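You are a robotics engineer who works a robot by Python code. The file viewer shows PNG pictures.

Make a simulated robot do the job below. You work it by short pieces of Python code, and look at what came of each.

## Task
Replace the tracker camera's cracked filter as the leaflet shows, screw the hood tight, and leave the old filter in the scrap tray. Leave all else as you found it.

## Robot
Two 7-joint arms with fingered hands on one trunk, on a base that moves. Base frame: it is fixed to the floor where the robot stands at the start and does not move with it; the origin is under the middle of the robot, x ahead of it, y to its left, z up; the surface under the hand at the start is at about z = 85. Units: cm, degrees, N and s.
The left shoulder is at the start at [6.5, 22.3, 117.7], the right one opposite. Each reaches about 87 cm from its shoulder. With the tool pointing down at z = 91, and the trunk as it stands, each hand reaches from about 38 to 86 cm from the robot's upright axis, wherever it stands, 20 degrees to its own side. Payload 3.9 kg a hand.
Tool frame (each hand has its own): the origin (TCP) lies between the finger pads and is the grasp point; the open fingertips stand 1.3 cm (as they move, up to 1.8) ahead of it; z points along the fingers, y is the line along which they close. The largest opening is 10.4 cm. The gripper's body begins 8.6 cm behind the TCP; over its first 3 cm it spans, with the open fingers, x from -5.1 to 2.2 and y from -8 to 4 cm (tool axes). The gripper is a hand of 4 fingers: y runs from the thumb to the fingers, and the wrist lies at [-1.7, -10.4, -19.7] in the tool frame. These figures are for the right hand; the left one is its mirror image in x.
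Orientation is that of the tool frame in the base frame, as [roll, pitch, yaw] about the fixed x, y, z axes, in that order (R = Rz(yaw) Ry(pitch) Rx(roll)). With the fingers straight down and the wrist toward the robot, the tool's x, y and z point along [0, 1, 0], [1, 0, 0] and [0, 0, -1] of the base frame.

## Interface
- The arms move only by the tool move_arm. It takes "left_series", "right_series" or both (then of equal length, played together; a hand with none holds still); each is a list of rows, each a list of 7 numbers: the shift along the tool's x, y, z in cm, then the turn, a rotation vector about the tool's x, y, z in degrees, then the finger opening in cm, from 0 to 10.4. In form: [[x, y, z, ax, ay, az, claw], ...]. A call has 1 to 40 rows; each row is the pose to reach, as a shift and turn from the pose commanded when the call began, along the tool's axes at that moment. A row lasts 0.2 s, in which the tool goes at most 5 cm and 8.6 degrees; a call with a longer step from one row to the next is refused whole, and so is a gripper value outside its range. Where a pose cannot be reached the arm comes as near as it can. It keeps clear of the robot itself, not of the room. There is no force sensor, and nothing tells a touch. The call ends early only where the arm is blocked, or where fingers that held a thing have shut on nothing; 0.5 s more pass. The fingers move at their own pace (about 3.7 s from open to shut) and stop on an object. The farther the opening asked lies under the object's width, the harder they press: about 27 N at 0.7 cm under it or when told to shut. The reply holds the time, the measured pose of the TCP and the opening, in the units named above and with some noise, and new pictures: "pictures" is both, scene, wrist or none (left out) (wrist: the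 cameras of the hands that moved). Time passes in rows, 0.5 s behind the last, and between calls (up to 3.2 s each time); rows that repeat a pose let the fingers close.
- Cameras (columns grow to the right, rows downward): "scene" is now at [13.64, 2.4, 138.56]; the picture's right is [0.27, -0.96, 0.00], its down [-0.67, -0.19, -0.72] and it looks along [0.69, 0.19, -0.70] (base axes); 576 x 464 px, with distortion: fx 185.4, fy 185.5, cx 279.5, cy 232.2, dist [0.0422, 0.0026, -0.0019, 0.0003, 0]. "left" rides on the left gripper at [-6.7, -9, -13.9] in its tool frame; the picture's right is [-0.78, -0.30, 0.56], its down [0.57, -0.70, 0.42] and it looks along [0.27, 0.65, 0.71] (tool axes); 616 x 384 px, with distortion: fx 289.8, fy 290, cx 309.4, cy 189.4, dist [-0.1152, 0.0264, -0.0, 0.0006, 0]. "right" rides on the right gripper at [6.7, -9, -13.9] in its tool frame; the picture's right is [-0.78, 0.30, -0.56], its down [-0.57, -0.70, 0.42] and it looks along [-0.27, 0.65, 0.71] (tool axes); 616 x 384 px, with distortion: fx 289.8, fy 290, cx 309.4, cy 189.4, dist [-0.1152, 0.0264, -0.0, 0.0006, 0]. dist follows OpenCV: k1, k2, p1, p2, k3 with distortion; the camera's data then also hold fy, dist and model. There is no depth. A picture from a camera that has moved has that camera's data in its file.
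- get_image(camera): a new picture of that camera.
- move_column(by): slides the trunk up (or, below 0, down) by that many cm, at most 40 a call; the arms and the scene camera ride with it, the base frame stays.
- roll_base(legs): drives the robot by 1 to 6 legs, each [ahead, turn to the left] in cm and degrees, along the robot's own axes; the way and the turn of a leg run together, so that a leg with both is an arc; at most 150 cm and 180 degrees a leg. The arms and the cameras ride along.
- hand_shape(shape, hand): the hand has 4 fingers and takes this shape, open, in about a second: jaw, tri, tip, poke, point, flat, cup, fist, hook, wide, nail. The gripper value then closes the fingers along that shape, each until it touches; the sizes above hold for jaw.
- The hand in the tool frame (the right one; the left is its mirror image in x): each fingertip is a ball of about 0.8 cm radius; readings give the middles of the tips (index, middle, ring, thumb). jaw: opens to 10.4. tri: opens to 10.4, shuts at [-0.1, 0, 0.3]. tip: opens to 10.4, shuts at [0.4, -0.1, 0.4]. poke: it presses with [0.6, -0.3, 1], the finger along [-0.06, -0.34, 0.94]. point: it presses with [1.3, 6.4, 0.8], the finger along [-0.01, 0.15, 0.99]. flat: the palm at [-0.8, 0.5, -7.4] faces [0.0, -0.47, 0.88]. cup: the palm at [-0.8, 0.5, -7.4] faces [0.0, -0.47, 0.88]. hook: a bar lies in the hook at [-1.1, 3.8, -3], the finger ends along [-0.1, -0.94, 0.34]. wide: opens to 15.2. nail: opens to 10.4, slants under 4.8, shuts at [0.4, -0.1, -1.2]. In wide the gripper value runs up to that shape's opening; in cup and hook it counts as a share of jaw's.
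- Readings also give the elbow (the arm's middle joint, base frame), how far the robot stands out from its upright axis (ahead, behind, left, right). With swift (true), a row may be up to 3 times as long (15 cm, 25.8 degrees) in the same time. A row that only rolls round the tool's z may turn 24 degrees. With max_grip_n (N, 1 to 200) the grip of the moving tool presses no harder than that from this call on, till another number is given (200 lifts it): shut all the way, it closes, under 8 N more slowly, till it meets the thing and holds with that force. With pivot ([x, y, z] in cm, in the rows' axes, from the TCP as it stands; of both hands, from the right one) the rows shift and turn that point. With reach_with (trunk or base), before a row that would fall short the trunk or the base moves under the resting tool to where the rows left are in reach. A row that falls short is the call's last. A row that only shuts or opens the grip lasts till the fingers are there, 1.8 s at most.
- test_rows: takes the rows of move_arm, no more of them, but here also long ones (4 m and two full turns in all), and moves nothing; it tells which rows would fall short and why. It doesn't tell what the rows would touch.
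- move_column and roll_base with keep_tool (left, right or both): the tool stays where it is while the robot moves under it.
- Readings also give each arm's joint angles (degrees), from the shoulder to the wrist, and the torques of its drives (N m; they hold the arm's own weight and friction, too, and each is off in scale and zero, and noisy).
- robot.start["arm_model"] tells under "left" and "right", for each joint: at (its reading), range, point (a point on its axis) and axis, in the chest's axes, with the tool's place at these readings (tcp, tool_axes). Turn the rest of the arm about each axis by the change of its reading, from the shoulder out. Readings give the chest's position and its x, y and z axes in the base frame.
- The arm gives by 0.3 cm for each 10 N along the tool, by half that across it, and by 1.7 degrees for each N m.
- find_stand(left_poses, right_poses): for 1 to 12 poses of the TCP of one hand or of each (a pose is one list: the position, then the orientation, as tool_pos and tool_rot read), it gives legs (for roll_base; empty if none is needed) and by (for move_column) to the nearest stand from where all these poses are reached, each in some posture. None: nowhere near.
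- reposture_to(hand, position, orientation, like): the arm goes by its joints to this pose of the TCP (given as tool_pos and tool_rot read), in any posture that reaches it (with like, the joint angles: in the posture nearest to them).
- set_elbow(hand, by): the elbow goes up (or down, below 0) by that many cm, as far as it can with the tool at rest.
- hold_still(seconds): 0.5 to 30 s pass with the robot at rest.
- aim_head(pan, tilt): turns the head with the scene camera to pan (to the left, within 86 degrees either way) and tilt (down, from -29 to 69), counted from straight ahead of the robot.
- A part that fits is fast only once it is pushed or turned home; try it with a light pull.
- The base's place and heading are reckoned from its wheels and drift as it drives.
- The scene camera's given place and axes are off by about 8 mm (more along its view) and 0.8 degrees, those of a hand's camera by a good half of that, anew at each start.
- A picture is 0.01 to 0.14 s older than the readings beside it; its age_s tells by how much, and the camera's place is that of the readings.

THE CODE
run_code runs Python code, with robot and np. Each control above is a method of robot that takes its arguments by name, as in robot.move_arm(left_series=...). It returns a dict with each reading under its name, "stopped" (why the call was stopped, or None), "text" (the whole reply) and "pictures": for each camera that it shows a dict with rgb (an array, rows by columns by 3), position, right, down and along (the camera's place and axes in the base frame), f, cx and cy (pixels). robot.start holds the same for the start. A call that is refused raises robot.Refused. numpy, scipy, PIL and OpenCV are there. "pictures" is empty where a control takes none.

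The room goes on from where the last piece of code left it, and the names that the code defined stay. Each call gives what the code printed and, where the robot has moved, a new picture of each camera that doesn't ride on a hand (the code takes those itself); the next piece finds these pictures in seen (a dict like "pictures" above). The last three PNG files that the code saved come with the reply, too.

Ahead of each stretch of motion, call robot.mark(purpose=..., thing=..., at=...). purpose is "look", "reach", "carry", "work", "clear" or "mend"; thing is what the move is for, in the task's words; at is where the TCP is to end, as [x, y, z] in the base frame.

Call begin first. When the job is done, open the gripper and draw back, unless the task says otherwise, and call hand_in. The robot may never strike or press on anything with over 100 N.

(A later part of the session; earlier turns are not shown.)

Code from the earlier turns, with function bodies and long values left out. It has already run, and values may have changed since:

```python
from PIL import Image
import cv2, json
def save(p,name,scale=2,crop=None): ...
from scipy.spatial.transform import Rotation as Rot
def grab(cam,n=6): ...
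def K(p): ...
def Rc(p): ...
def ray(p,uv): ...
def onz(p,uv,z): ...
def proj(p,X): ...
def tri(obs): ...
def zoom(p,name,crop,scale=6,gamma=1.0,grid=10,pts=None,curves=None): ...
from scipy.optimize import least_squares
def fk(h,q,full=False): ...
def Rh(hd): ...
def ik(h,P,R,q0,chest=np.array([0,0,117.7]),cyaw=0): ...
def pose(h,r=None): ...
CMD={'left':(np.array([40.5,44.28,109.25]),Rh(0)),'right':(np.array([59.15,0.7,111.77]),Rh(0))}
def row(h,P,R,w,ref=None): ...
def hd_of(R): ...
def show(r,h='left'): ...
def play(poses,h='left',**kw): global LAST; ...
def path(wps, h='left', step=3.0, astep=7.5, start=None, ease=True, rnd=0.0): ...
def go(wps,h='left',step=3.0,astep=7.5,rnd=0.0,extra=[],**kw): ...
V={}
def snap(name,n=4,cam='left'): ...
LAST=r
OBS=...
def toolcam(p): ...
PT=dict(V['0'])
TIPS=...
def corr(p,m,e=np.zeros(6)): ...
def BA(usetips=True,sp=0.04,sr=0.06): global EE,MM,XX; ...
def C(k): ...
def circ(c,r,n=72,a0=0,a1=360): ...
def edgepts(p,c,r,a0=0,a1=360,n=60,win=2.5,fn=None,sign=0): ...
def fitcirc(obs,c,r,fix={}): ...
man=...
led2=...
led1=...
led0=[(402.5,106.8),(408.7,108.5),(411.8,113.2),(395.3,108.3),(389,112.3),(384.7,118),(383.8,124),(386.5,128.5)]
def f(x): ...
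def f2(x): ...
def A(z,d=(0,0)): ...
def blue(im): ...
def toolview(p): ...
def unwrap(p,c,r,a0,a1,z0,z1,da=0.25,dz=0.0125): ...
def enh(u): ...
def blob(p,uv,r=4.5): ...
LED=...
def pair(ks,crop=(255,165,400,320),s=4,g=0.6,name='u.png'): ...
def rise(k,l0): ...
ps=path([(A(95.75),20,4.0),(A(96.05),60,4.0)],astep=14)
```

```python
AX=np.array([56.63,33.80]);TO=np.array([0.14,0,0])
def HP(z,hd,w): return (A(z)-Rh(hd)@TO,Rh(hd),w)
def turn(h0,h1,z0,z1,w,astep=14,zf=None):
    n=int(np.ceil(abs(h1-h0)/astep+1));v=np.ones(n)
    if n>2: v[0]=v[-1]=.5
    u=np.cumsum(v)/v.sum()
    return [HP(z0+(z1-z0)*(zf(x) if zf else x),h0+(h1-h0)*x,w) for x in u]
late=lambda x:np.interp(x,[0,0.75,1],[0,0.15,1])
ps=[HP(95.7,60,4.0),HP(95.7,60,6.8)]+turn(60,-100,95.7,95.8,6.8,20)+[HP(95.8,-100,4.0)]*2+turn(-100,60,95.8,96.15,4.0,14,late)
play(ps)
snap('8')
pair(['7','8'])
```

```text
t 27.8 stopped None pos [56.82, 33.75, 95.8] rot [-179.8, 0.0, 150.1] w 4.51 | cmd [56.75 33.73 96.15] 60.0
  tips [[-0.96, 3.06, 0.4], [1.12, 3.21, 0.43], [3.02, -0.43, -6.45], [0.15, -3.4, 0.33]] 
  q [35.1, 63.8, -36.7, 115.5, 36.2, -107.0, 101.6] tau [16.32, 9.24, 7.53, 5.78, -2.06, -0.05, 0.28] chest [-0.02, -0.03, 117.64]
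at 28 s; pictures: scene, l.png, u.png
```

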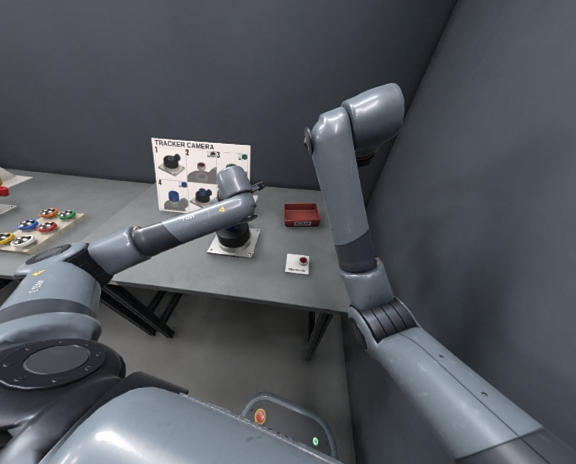

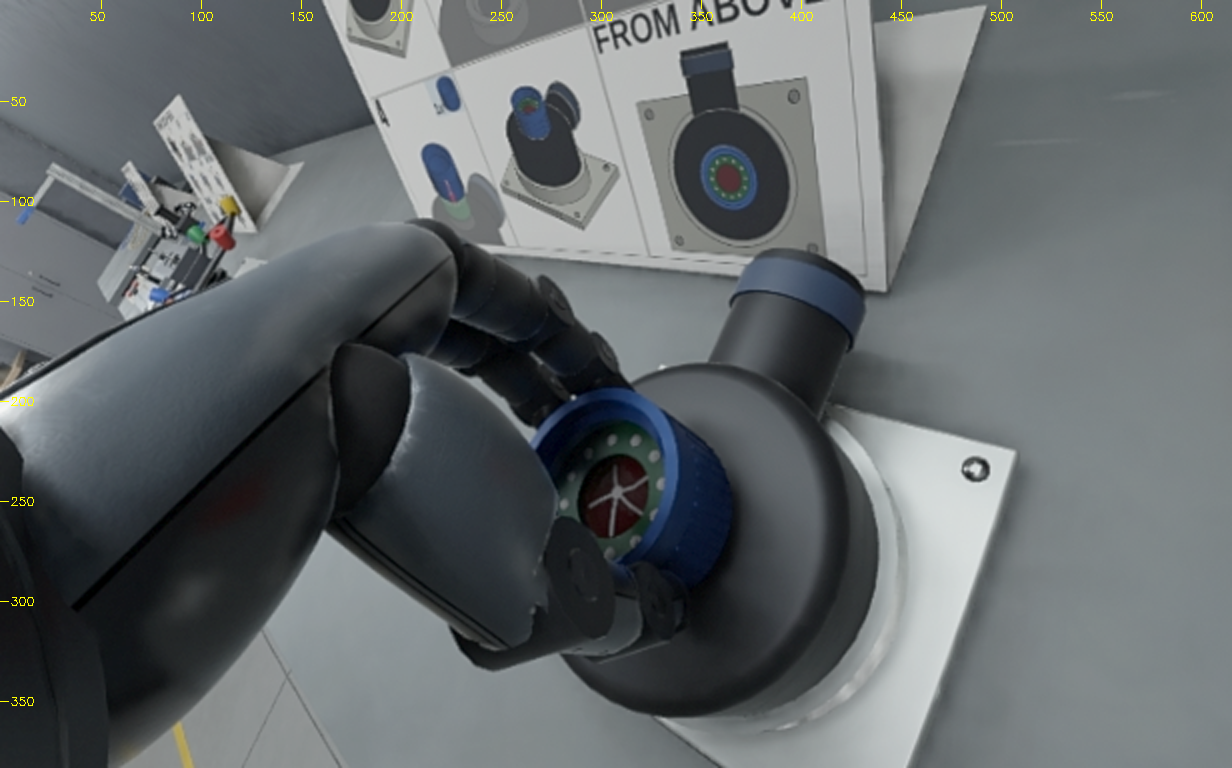

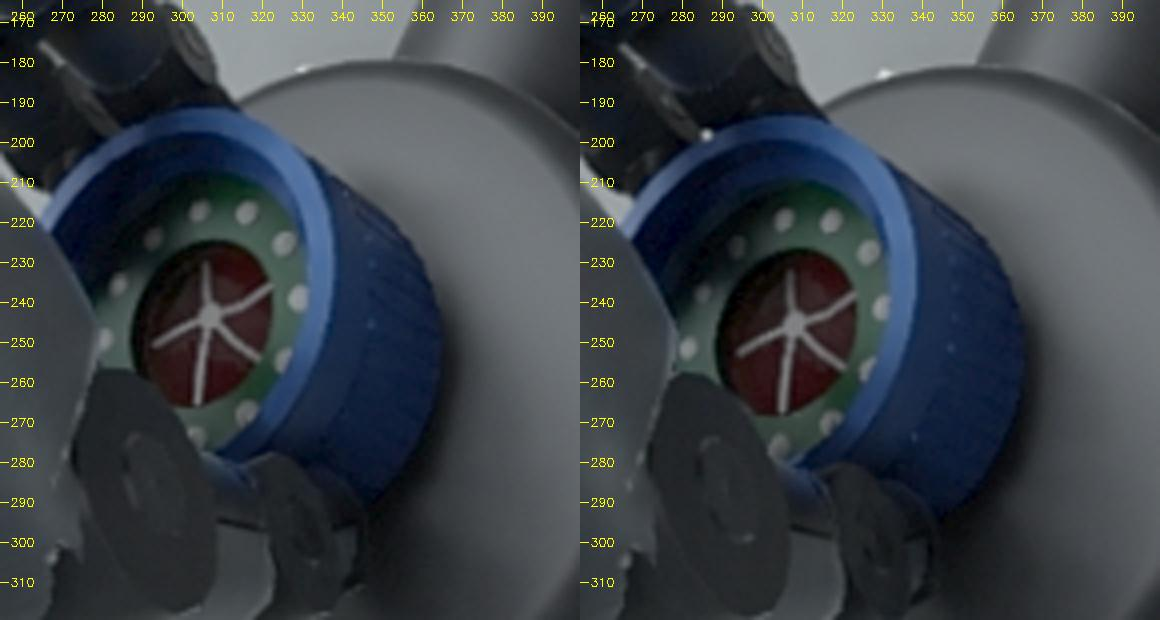

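```python
def stroke(z0,z):
    return [HP(z0,60,4.0),HP(z0,60,6.8)]+turn(60,-100,z0,z,6.8,20)+[HP(z,-100,4.0)]*2+turn(-100,60,z,z+0.35,4.0,14,late)
play(stroke(95.85,95.85))
snap('9')
pair(['8','9'])
```

```text
t 35.2 stopped None pos [56.74, 33.72, 95.68] rot [-179.9, -0.1, 150.1] w 4.5 | cmd [56.75 33.73 96.2 ] 60.0
  tips [[-0.96, 3.06, 0.4], [1.09, 3.21, 0.39], [2.97, -0.57, -6.4], [0.15, -3.4, 0.33]] 
  q [36.2, 65.1, -38.1, 115.7, 37.4, -106.4, 102.5] tau [16.59, 9.17, 7.21, 4.52, -2.07, -0.45, 0.29] chest [0.23, -0.07, 117.63]
at 35 s; pictures: scene, l.png, u.png
```

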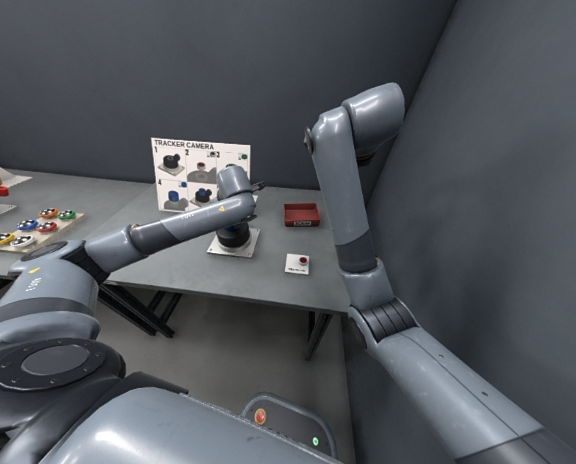

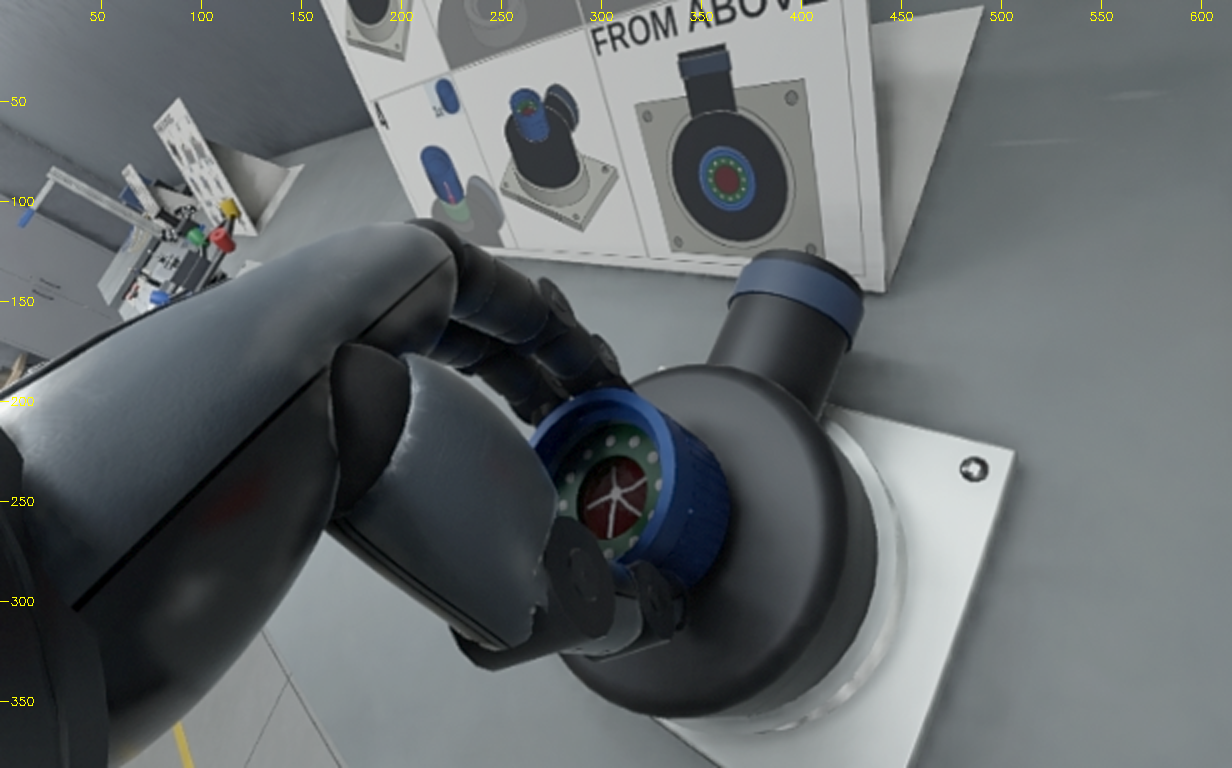

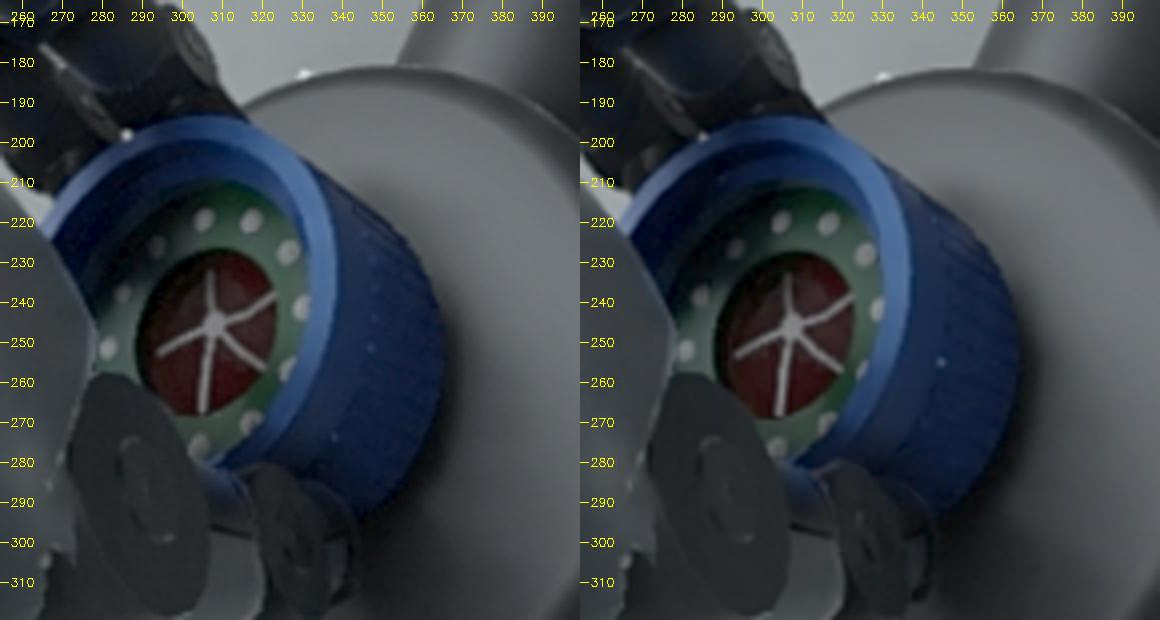

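```python
def red(im): return im[...,0]-im[...,1]
def rise2(k):
    p=toolview(V[k])
    # body outline as fixed reference
    e=edgepts(p,[0,0.0,0.2],1.25,0,360,60,5,red,-1)
    x,er=fitcirc([(p,e)],[0,0,0.2],1.25,fix={2:0.2})
    e=edgepts(p,x[:3],x[3],-170,30,60,2,red,-1)
    x,er=fitcirc([(p,e)],[0,0,0.2],1.25,fix={2:0.2,3:1.2})
    y,er2=fitcirc([(p,edgepts(p,[x[0],x[1],1.4],2.92,-70,30,40,4,blue,-1))],[0,0,1.25],2.92,fix={0:x[0],1:x[1],3:2.93})
    b,er3=fitcirc([(p,edgepts(p,[x[0],x[1],-1.9],2.92,-155,-95,40,4,blue,-1))],[0,0,1.25],2.92,fix={0:x[0],1:x[1],3:2.93})
    print(k,'hole',np.round(x,3).tolist(),er,'rim',round(y[2],3),er2,'bottom',round(b[2],3),er3)
for k in '3645789': rise2(k)
```

```text
3 hole [0.185, 0.091, 0.2, 1.2] 0.027 rim 1.211 0.051 bottom -1.956 0.032
6 hole [0.109, 0.032, 0.2, 1.2] 0.03 rim 1.252 0.045 bottom -1.871 0.031
4 hole [0.002, 0.028, 0.2, 1.2] 0.023 rim 1.291 0.05 bottom -1.786 0.036
5 hole [-0.033, 0.011, 0.2, 1.2] 0.018 rim 1.285 0.052 bottom -1.788 0.035
7 hole [-0.046, -0.073, 0.2, 1.2] 0.022 rim 1.336 0.047 bottom -1.725 0.026
8 hole [-0.215, -0.076, 0.2, 1.2] 0.02 rim 1.367 0.053 bottom -1.627 0.024
9 hole [-0.215, -0.025, 0.2, 1.2] 0.016 rim 1.42 0.049 bottom -1.534 0.021
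at 35 s; pictures: none, as the robot has not moved
```

```python
play(stroke(95.9,95.95))
snap('10')
rise2('10')
pair(['9','10'])
```

```text
t 42.6 stopped None pos [56.89, 33.7, 95.83] rot [179.9, 0.1, 150.2] w 4.46 | cmd [56.75 33.73 96.3 ] 60.0
  tips [[-1.02, 3.01, 0.43], [1.06, 3.15, 0.38], [2.97, -0.44, -6.51], [0.14, -3.55, 0.26]] 
  q [37.1, 66.2, -39.3, 116.1, 38.3, -105.8, 103.6] tau [16.87, 9.73, 7.81, 4.86, -2.2, -0.51, 0.23] chest [0.23, -0.05, 117.62]
10 hole [-0.318, -0.048, 0.2, 1.2] 0.018 rim 1.442 0.054 bottom -1.433 0.015
at 43 s; pictures: scene, l.png, u.png
```

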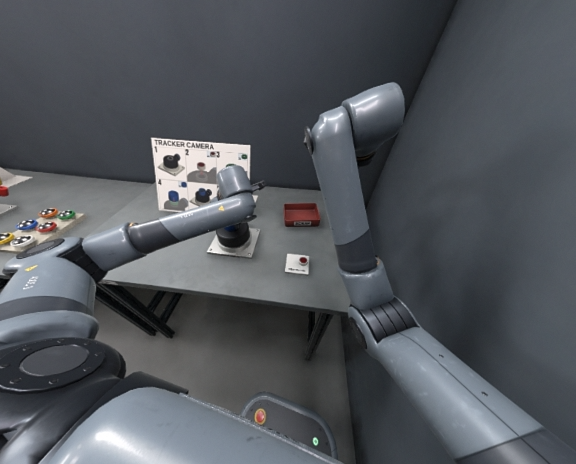

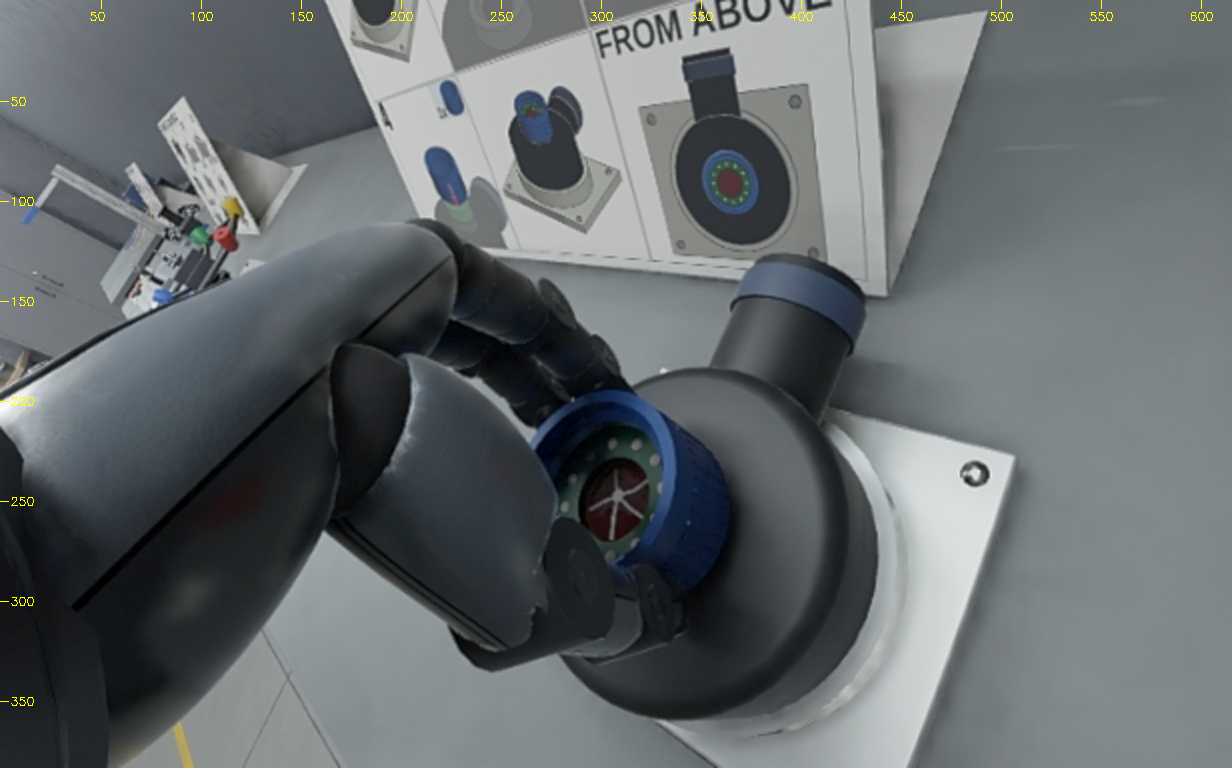

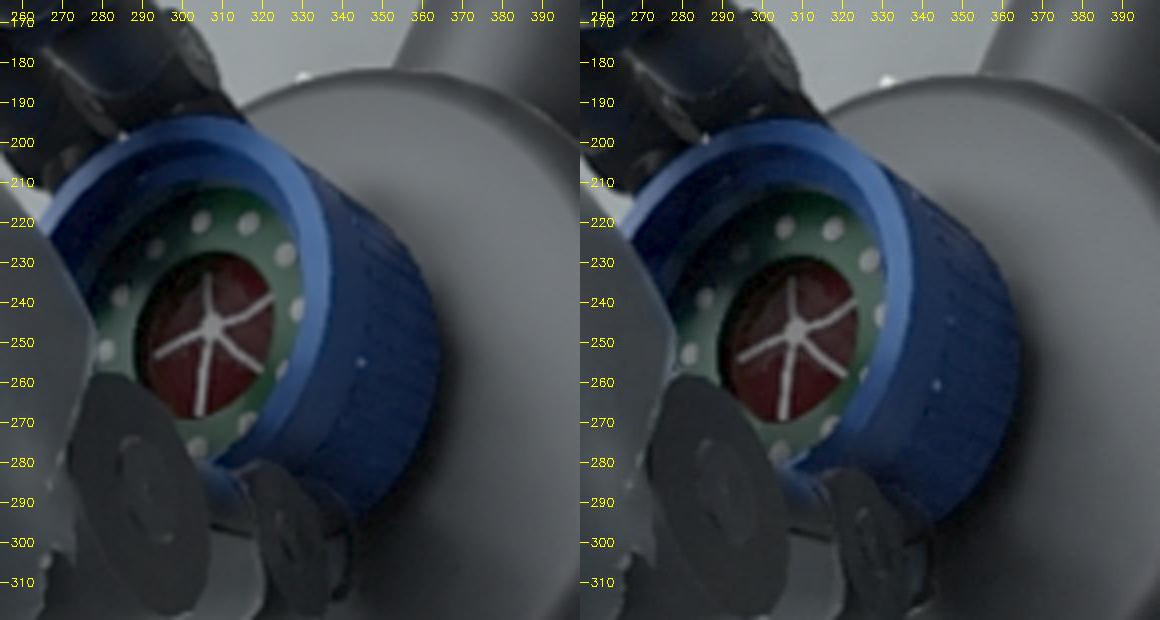

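```python
play(stroke(95.98,96.0))
snap('11')
rise2('11')
pair(['10','11'])
```

```text
t 50.0 stopped None pos [56.79, 33.8, 95.96] rot [-179.7, 0.0, 150.1] w 4.52 | cmd [56.75 33.73 96.35] 60.0
  tips [[-1.0, 3.1, 0.39], [1.06, 3.15, 0.38], [2.97, -0.44, -6.51], [0.14, -3.55, 0.26]] 
  q [38.5, 67.6, -41.0, 116.2, 40.2, -105.1, 104.5] tau [18.53, 8.86, 7.97, 4.29, -2.36, -0.02, 0.48] chest [0.18, -0.02, 117.6]
11 hole [-0.348, -0.147, 0.2, 1.2] 0.02 rim 1.493 0.051 bottom -1.362 0.019
at 50 s; pictures: scene, l.png, u.png
```

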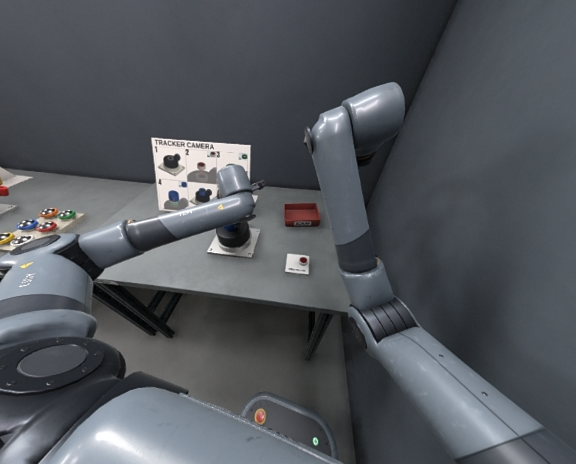

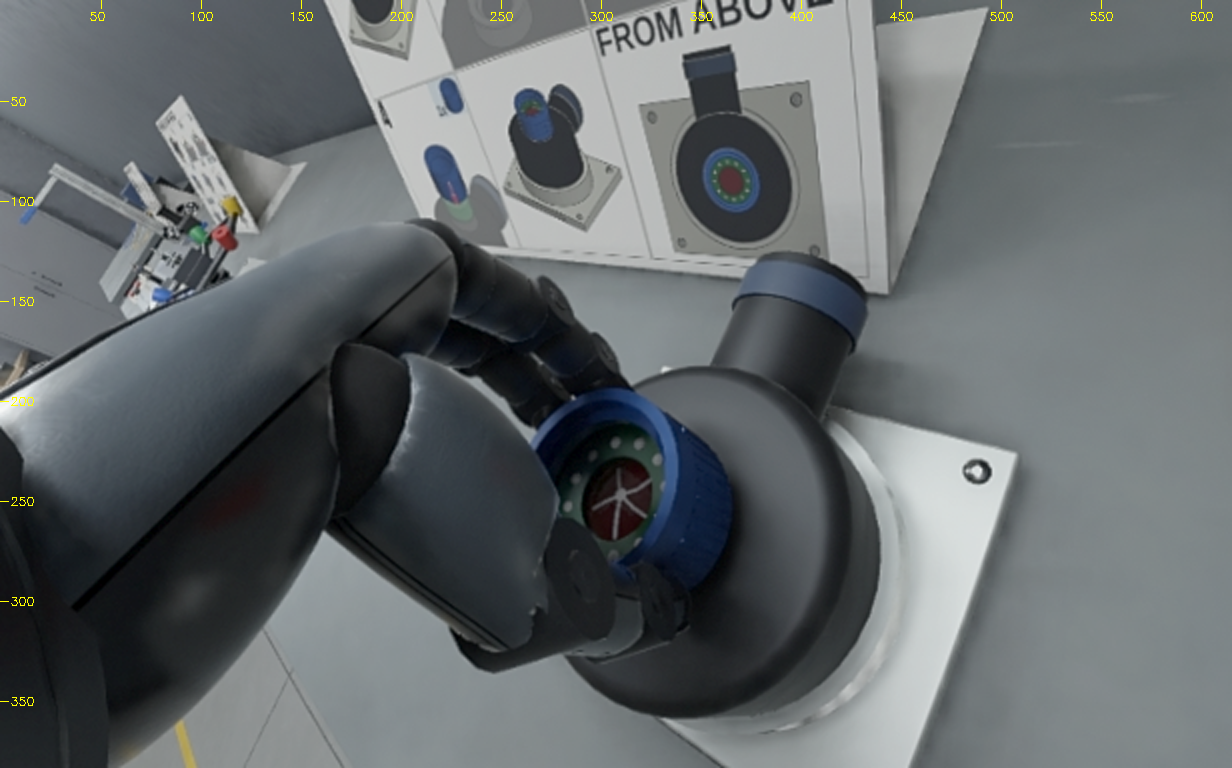

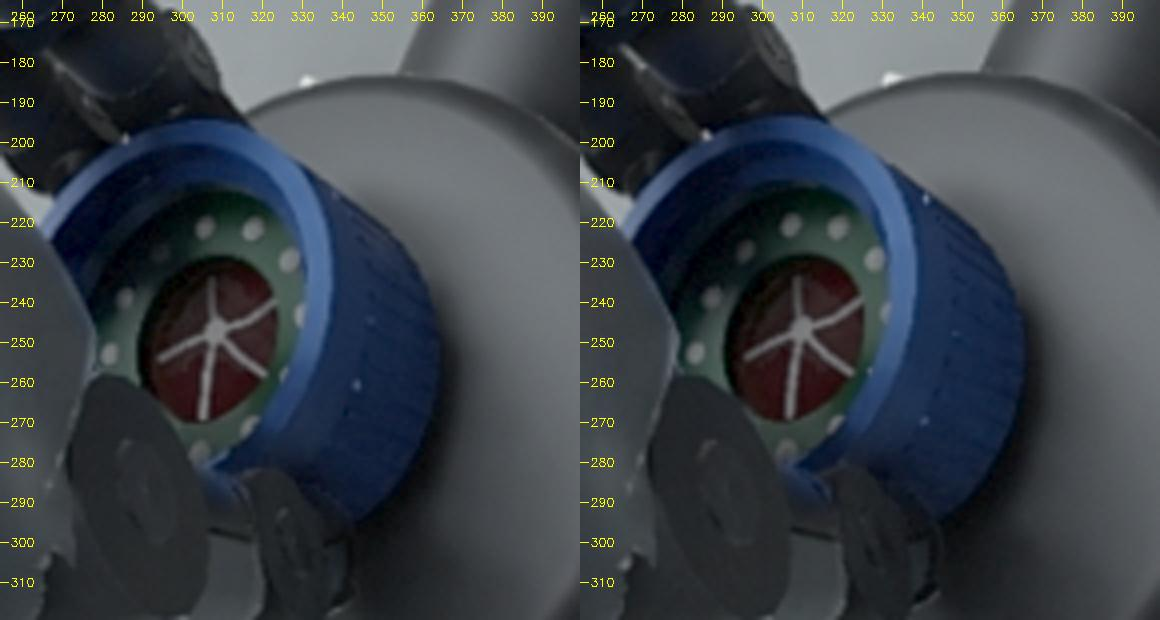

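```python
play(stroke(96.05,96.07))
snap('12')
rise2('12')
pair(['11','12'])
```

```text
t 57.4 stopped None pos [56.73, 33.76, 96.36] rot [-180.0, 0.0, 150.0] w 4.53 | cmd [56.75 33.73 96.42] 60.0
  tips [[-1.0, 3.1, 0.39], [1.17, 3.12, 0.39], [3.01, -0.45, -6.45], [0.01, -3.43, 0.31]] 
  q [39.2, 68.6, -41.7, 116.6, 41.1, -104.7, 104.9] tau [14.5, 7.2, 5.53, 4.32, -1.05, 0.12, 0.17] chest [0.03, -0.07, 117.77]
12 hole [0.037, -0.033, 0.2, 1.2] 0.056 rim 1.18 0.086 bottom -1.813 0.067
at 57 s; pictures: scene, l.png, u.png
```

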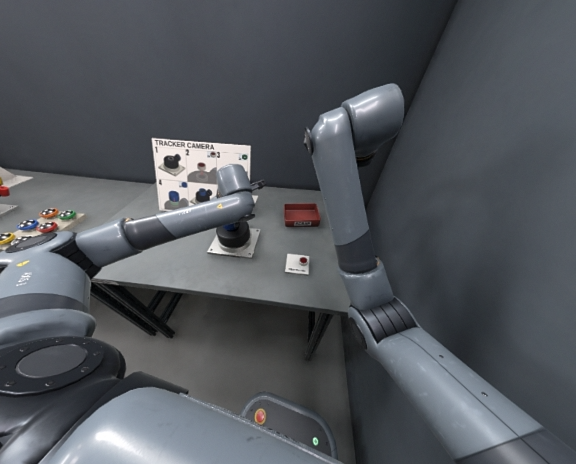

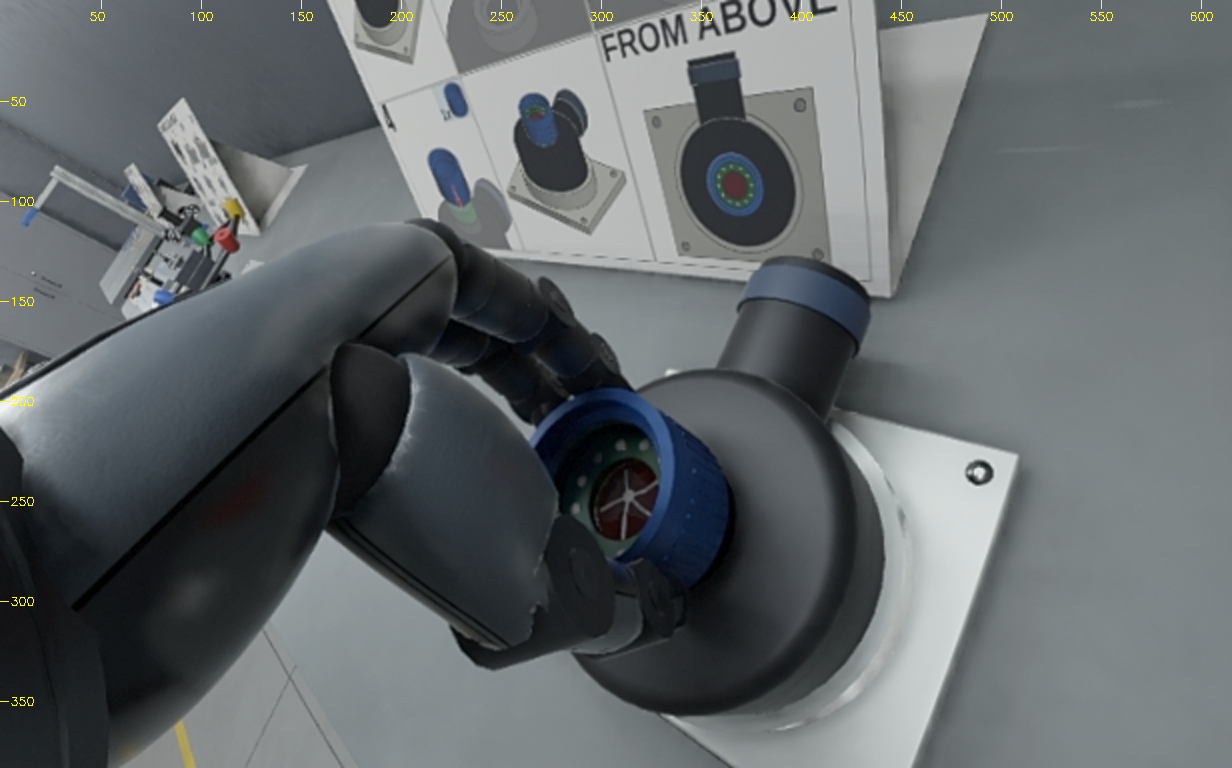

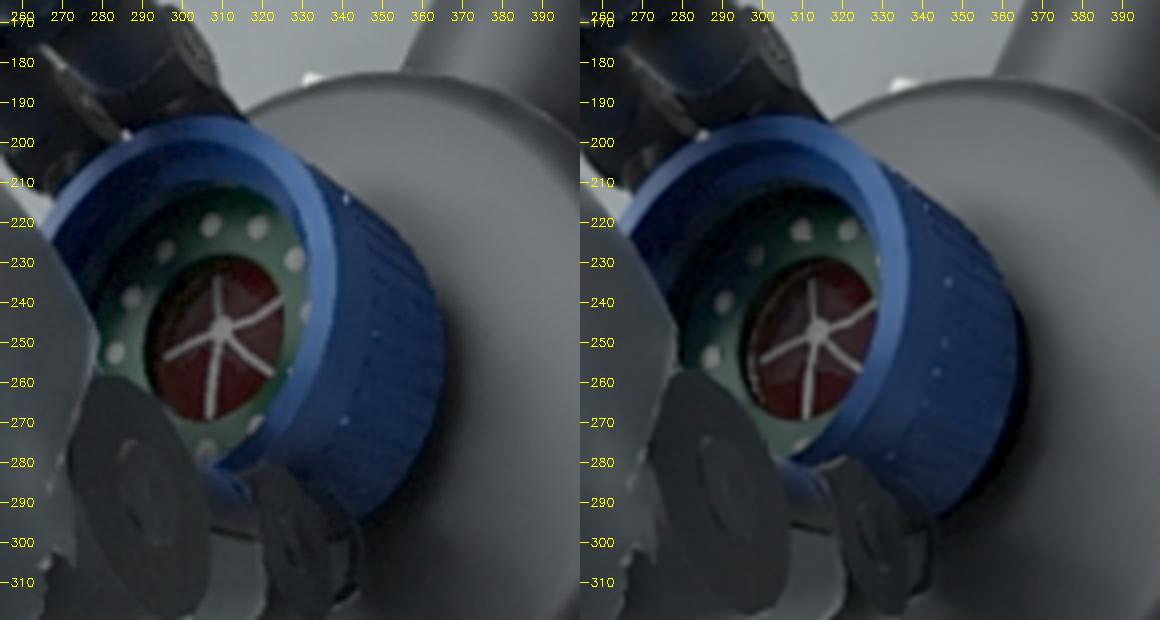

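```python
HPARK=np.array([51.0,52.0])
robot.mark(purpose='carry',thing='hood',at=[51,52,87.1])
P=CMD['left'][0].copy()
go([(P+[0,0,3.6],60,4.0)],step=1.0)
snap('13')
zoom(V['13'],'l1.png',(250,150,450,340),5,0.55)
```

```text
t 58.7 stopped None pos [56.67, 33.73, 99.85] rot [-180.0, -0.1, 150.0] w 4.56 | cmd [ 56.75  33.73 100.02] 60.0
  tips [[-1.0, 3.1, 0.39], [1.17, 3.12, 0.39], [3.01, -0.45, -6.45], [-0.01, -3.44, 0.31]] 
  q [41.8, 69.2, -38.8, 117.1, 44.1, -108.2, 103.0] tau [14.21, 7.71, 5.97, 4.56, -1.05, 0.12, 0.18] chest [0.03, -0.08, 117.77]
at 59 s; pictures: scene, l.png, l1.png
```

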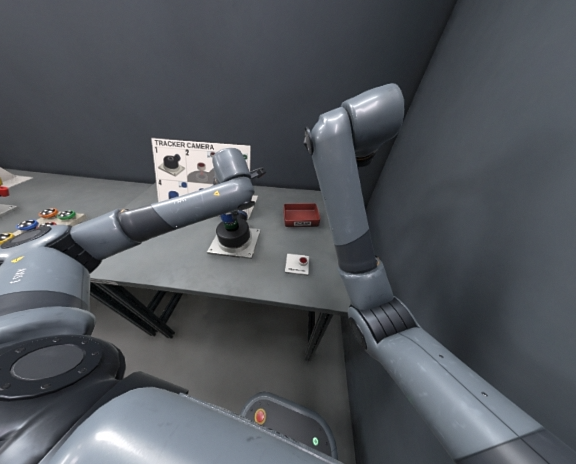

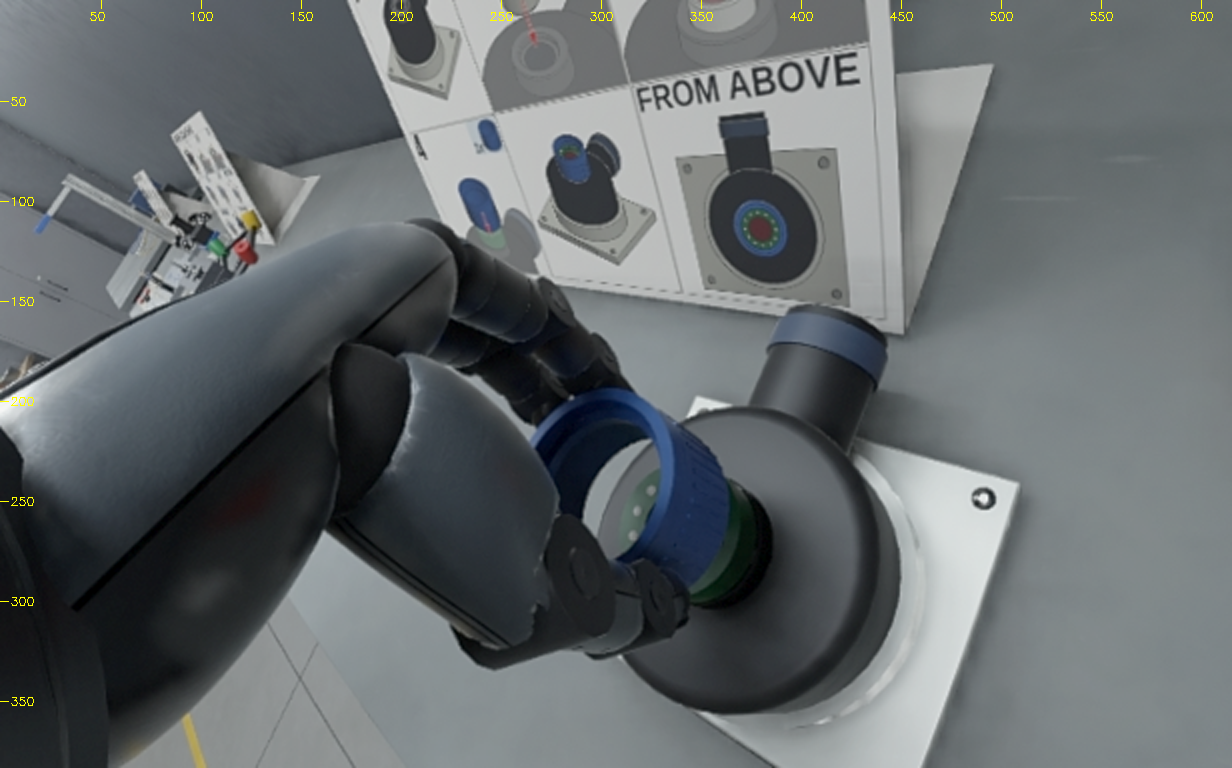

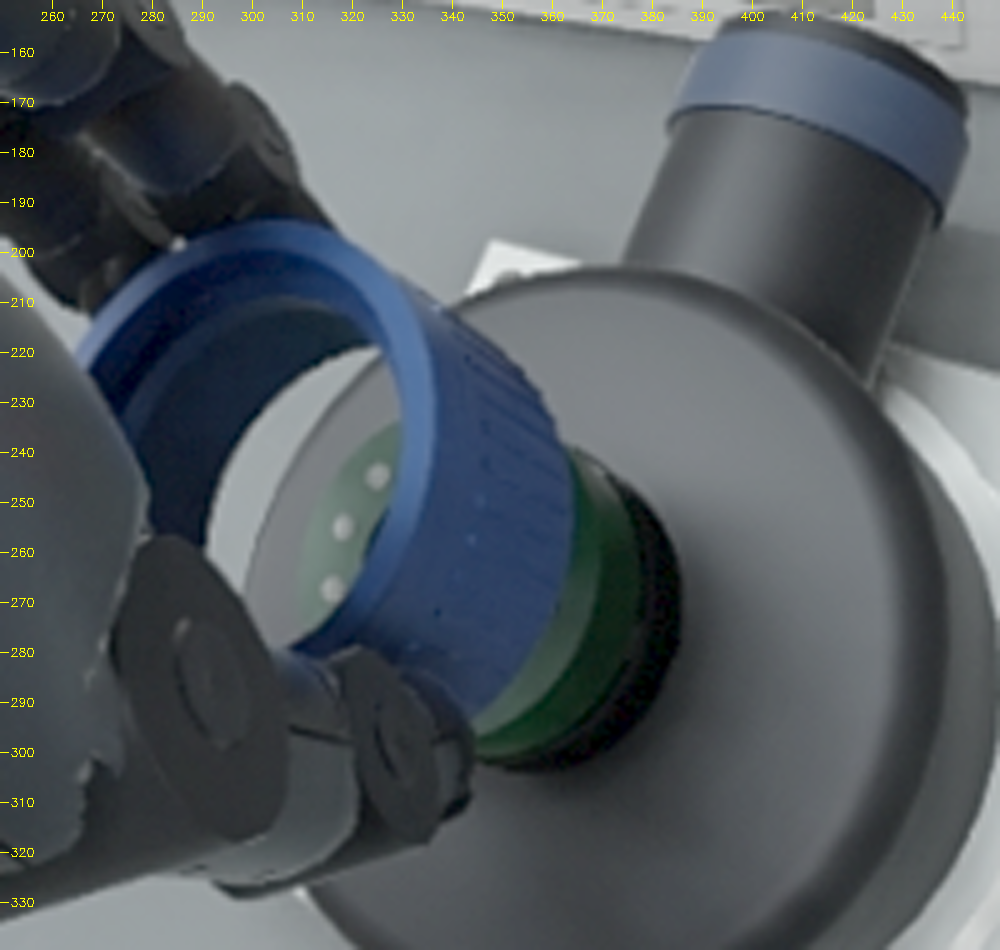

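```python
def tiles(items,name='u.png',h=14,s=10,g=0.7,cols=4):
    ims=[]
    for k,(u,v) in items:
        u=int(np.clip(round(u),h,616-h));v=int(np.clip(round(v),h,384-h))
        zoom(V[k],'tmp.bmp',(u-h,v-h,u+h,v+h),s,g,grid=5);a=np.array(Image.open('tmp.bmp'));cv2.putText(a,k,(a.shape[1]-40,a.shape[0]-8),0,0.6,(255,0,0),2);ims.append(a)
    while len(ims)%cols: ims.append(0*ims[0])
    Image.fromarray(np.vstack([np.hstack(ims[i:i+cols]) for i in range(0,len(ims),cols)])).save(name)
tiles([('13',(509,241)),('13',(492,249)),('13',(348,198)),('13',(452,166)),('12',(509,227)),('12',(490,236)),('12',(446,148)),('12',(314,247)),('0',(351,169)),('2',(310,284)),('4',(505,224)),('4',(485,233)),('4',(442,145)),('2',(318,54)),('3',(298,34)),('0',(407,233))])
```

```text
at 59 s; pictures: u.png
```

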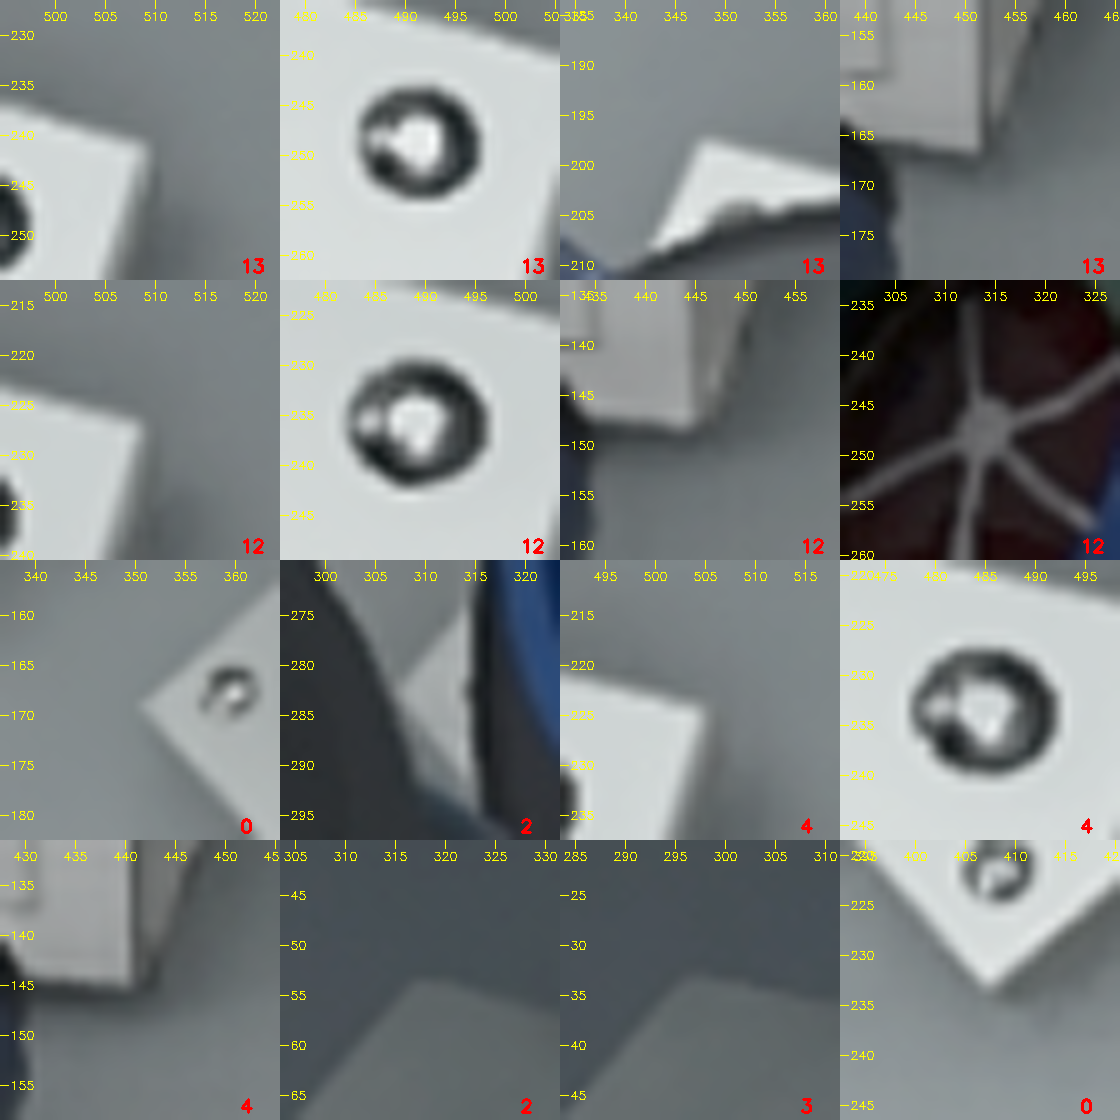

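```python
OBS['cFR']={'13':(509.5,240.9),'12':(509,225.8),'4':(505.2,223.5),'2':(306.3,283.6)}
OBS['cFL']={'13':(347.5,197.4),'0':(350.2,169.0)}
OBS['sFR']={'13':(491.4,248.8),'12':(489.1,235.7),'4':(484.8,233.5)}
OBS['crack']['12']=(313.9,247.6)
OBS['tabNR']={'2':(317,53.2),'3':(296,32.7)}
OBS['scuff']={'2':(392,171),'3':(364,148),'1':(444.5,171)}
OBS['cNL']['0']=(407.2,234)
def BA(sp=0.08,sr=0.12,verbose=True):
    global MM,EE,XX
    ks=sorted({k for o in OBS.values() for k in o});ns=list(OBS)
    X0=[XX[n] if n in XX else onz(V[list(OBS[n])[0]],list(OBS[n].values())[0],86) for n in ns]
    def un(x): return x[:6],x[6:6+6*len(ks)].reshape(-1,6),x[6+6*len(ks):].reshape(-1,3)
    def f(x):
        m,e,X=un(x);res=[m[:3]/0.4,m[3:]/0.45,(e[:,:3]/sp).ravel(),(e[:,3:]/sr).ravel()]
        for i,k in enumerate(ks):
            js=[j for j,n in enumerate(ns) if k in OBS[n]]
            sg=np.array([1.5 if ns[j]=='scuff' else 0.4 for j in js])[:,None]
            res.append(((proj(corr(V[k],m,e[i]),X[js])-np.array([OBS[ns[j]][k] for j in js]))/sg).ravel())
        res.append(((proj(corr(PT,m),[t[0] for t in TIPS])-np.array([t[1] for t in TIPS]))/1.5).ravel())
        D=dict(zip(ns,X))
        for grp in [['cNL','cNR','cFL','cFR'],['sNL','sNR','sFR'],['cardFL','cardFR','cardNL','cardNR'],['tabNR','scuff']]:
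            z=np.array([D[n][2] for n in grp]);res.append((z-z.mean())/0.02)
        res.append((D['cNL']+D['cFR']-D['cNR']-D['cFL'])/0.02)
        return np.concatenate(res)
    s=least_squares(f,np.r_[MM,np.zeros(6*len(ks)),np.ravel(X0)]);m,e,X=un(s.x)
    sd=un(np.sqrt(np.diag(np.linalg.inv(s.jac.T@s.jac))))
    print('cost',2*s.cost,'dof',len(s.fun)-len(s.x),'m',m,'sd',sd[0])
    if verbose:
      for n,x,d in zip(ns,X,sd[2]): print(' ',n,x,d)
      for k,x in zip(ks,e): print(' view',k,x)
    MM=m;EE=dict(zip(ks,e));XX=dict(zip(ns,X))
tc=np.array([toolcam(V[k])[0] for k in V]);print(tc.mean(0),tc.std(0))
TC=tc.mean(0);RC=Rot.from_matrix([toolcam(V[k])[1] for k in V]).mean().as_matrix()
PT.update(position=TC,right=RC[:,0],down=RC[:,1],along=RC[:,2])
BA()
print('plate centre',np.mean([XX[n] for n in ['cNL','cNR','cFL','cFR']],0))
for k in ['12','13']:
    p=toolview(V[k]);e=np.r_[edgepts(p,[-0.05,0.1,1.3],2.92,-70,30,40,4,blue,-1)]
    e2=edgepts(p,[-0.05,0.1,1.3],2.92,-170,-90,30,2.5,lambda im:im.sum(2),-1)
    x,er=fitcirc([(p,np.r_[e,e2])],[0,0,1.25],2.92,fix={3:2.92});print(k,'hood top in hand',x,er)
    b,er3=fitcirc([(p,edgepts(p,[x[0],x[1],-1.9],2.92,-155,-95,40,4,blue,-1))],[0,0,1.25],2.92,fix={0:x[0],1:x[1],3:2.93});print(b,er3)
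print('top',fitcirc([(C(k),v) for k,v in man.items()],[56.8,33.9,96.5],2.7))
print('led',fitcirc([(C('0'),led0),(C('1'),led1),(C('2'),led2),(C('3'),LED['3'][:5]),(C('4'),LED['4'][:6])],[56.8,33.9,96],1.5))
print('leaflet corner',tri([(C('13'),(451.7,166.8)),(C('4'),(440.7,145.3))]))
```

```text
[ -6.68  -8.98 -13.91] [0.14 0.09 0.1 ]
cost 32.39844572892149 dof 81 m [-0.02  0.13  0.38 -0.22  0.28 -0.02] sd [0.07 0.09 0.11 0.22 0.16 0.22]
  sNL [49.15 40.1  86.37] [0.06 0.07 0.16]
  sNR [51.26 25.62 86.37] [0.07 0.08 0.16]
  cNL [47.89 41.09 86.09] [0.07 0.07 0.16]
  cNR [50.32 24.29 86.09] [0.07 0.08 0.16]
  crack [56.61 33.92 95.36] [0.04 0.05 0.1 ]
  cardFL [55.95 12.41 85.73] [0.14 0.14 0.2 ]
  cardFR [57.12  4.45 85.74] [0.17 0.18 0.2 ]
  cardNL [48.12 11.35 85.73] [0.13 0.17 0.2 ]
  cardNR [49.25  3.28 85.73] [0.17 0.21 0.2 ]
  newf [53.55  5.95 87.21] [0.16 0.24 0.22]
  cFR [65.18 26.45 86.09] [0.09 0.08 0.16]
  cFL [62.74 43.25 86.09] [0.08 0.08 0.16]
  sFR [63.85 27.32 86.37] [0.08 0.07 0.16]
  tabNR [ 40.83 -10.96  84.99] [0.29 0.78 0.41]
  scuff [48.73 21.96 84.99] [0.13 0.29 0.41]
 view 0 [-0.02  0.02  0.01 -0.04 -0.02  0.05]
 view 1 [ 0.03  0.03  0.03 -0.06  0.03  0.01]
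 view 12 [ 0.02  0.05  0.02 -0.03 -0.01 -0.01]
 view 13 [ 0.01 -0.01  0.    0.06  0.03  0.05]
 view 2 [-0.09 -0.03 -0.06  0.01 -0.05 -0.03]
 view 3 [ 0.02  0.02  0.05 -0.03 -0.01 -0.07]
 view 4 [-0.04 -0.02 -0.04  0.01  0.   -0.01]
plate centre [56.53 33.77 86.09]
12 hood top in hand [-0.04  0.26  1.24  2.92] 0.006
[-0.04  0.26 -2.15  2.93] 0.011
13 hood top in hand [-0.02  0.27  1.2   2.92] 0.009
[-0.02  0.27 -2.2   2.93] 0.007
top (array([56.46, 33.78, 96.94,  2.93]), 0.024)
led (array([56.5 , 33.73, 95.84,  1.75]), 0.021)
leaflet corner (array([70.48, 34.38, 85.09]), [0.03, 0.03])
at 59 s; pictures: none, as the robot has not moved
```

```python
HOODOFF=(CMD['left'][0].copy(),60)
HPARK=np.array([52.0,53.0])
robot.mark(purpose='carry',thing='hood',at=[52,53,87.25])
ps=path([((54,44.5,99.5),55,4.0),((52,53,92),50,4.0),((52,53,88.3),50,4.0)],step=3,rnd=3)
ps+=[(np.array([52,53,z]),Rh(50),4.0) for z in (87.7,87.25)]
print(robot.test_rows(left_series=[row('left',*p) for p in ps])['text'])
play(ps)
snap('14')
pair(['13','14'])
```

```text
every row is in reach
left fingertips at the last pose, as now bent (base frame): [[54.8, 54.8, 86.7], [53.2, 56.2, 86.7], [49.4, 54.6, 93.6], [49.8, 50.4, 86.8]]
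t 61.7 stopped None pos [51.92, 53.0, 87.16] rot [-179.8, 0.2, 139.9] w 4.56 | cmd [52.   53.   87.25] 50.0
  tips [[-1.0, 3.1, 0.39], [1.17, 3.12, 0.39], [3.01, -0.45, -6.45], [-0.01, -3.44, 0.31]] 
  q [5.8, 91.1, -29.7, 108.9, 42.1, -60.6, 90.3] tau [9.68, 11.41, 6.13, 2.53, -0.95, 0.32, 0.24] chest [0.05, 0.01, 117.55]
at 62 s; pictures: scene, l.png, u.png
```

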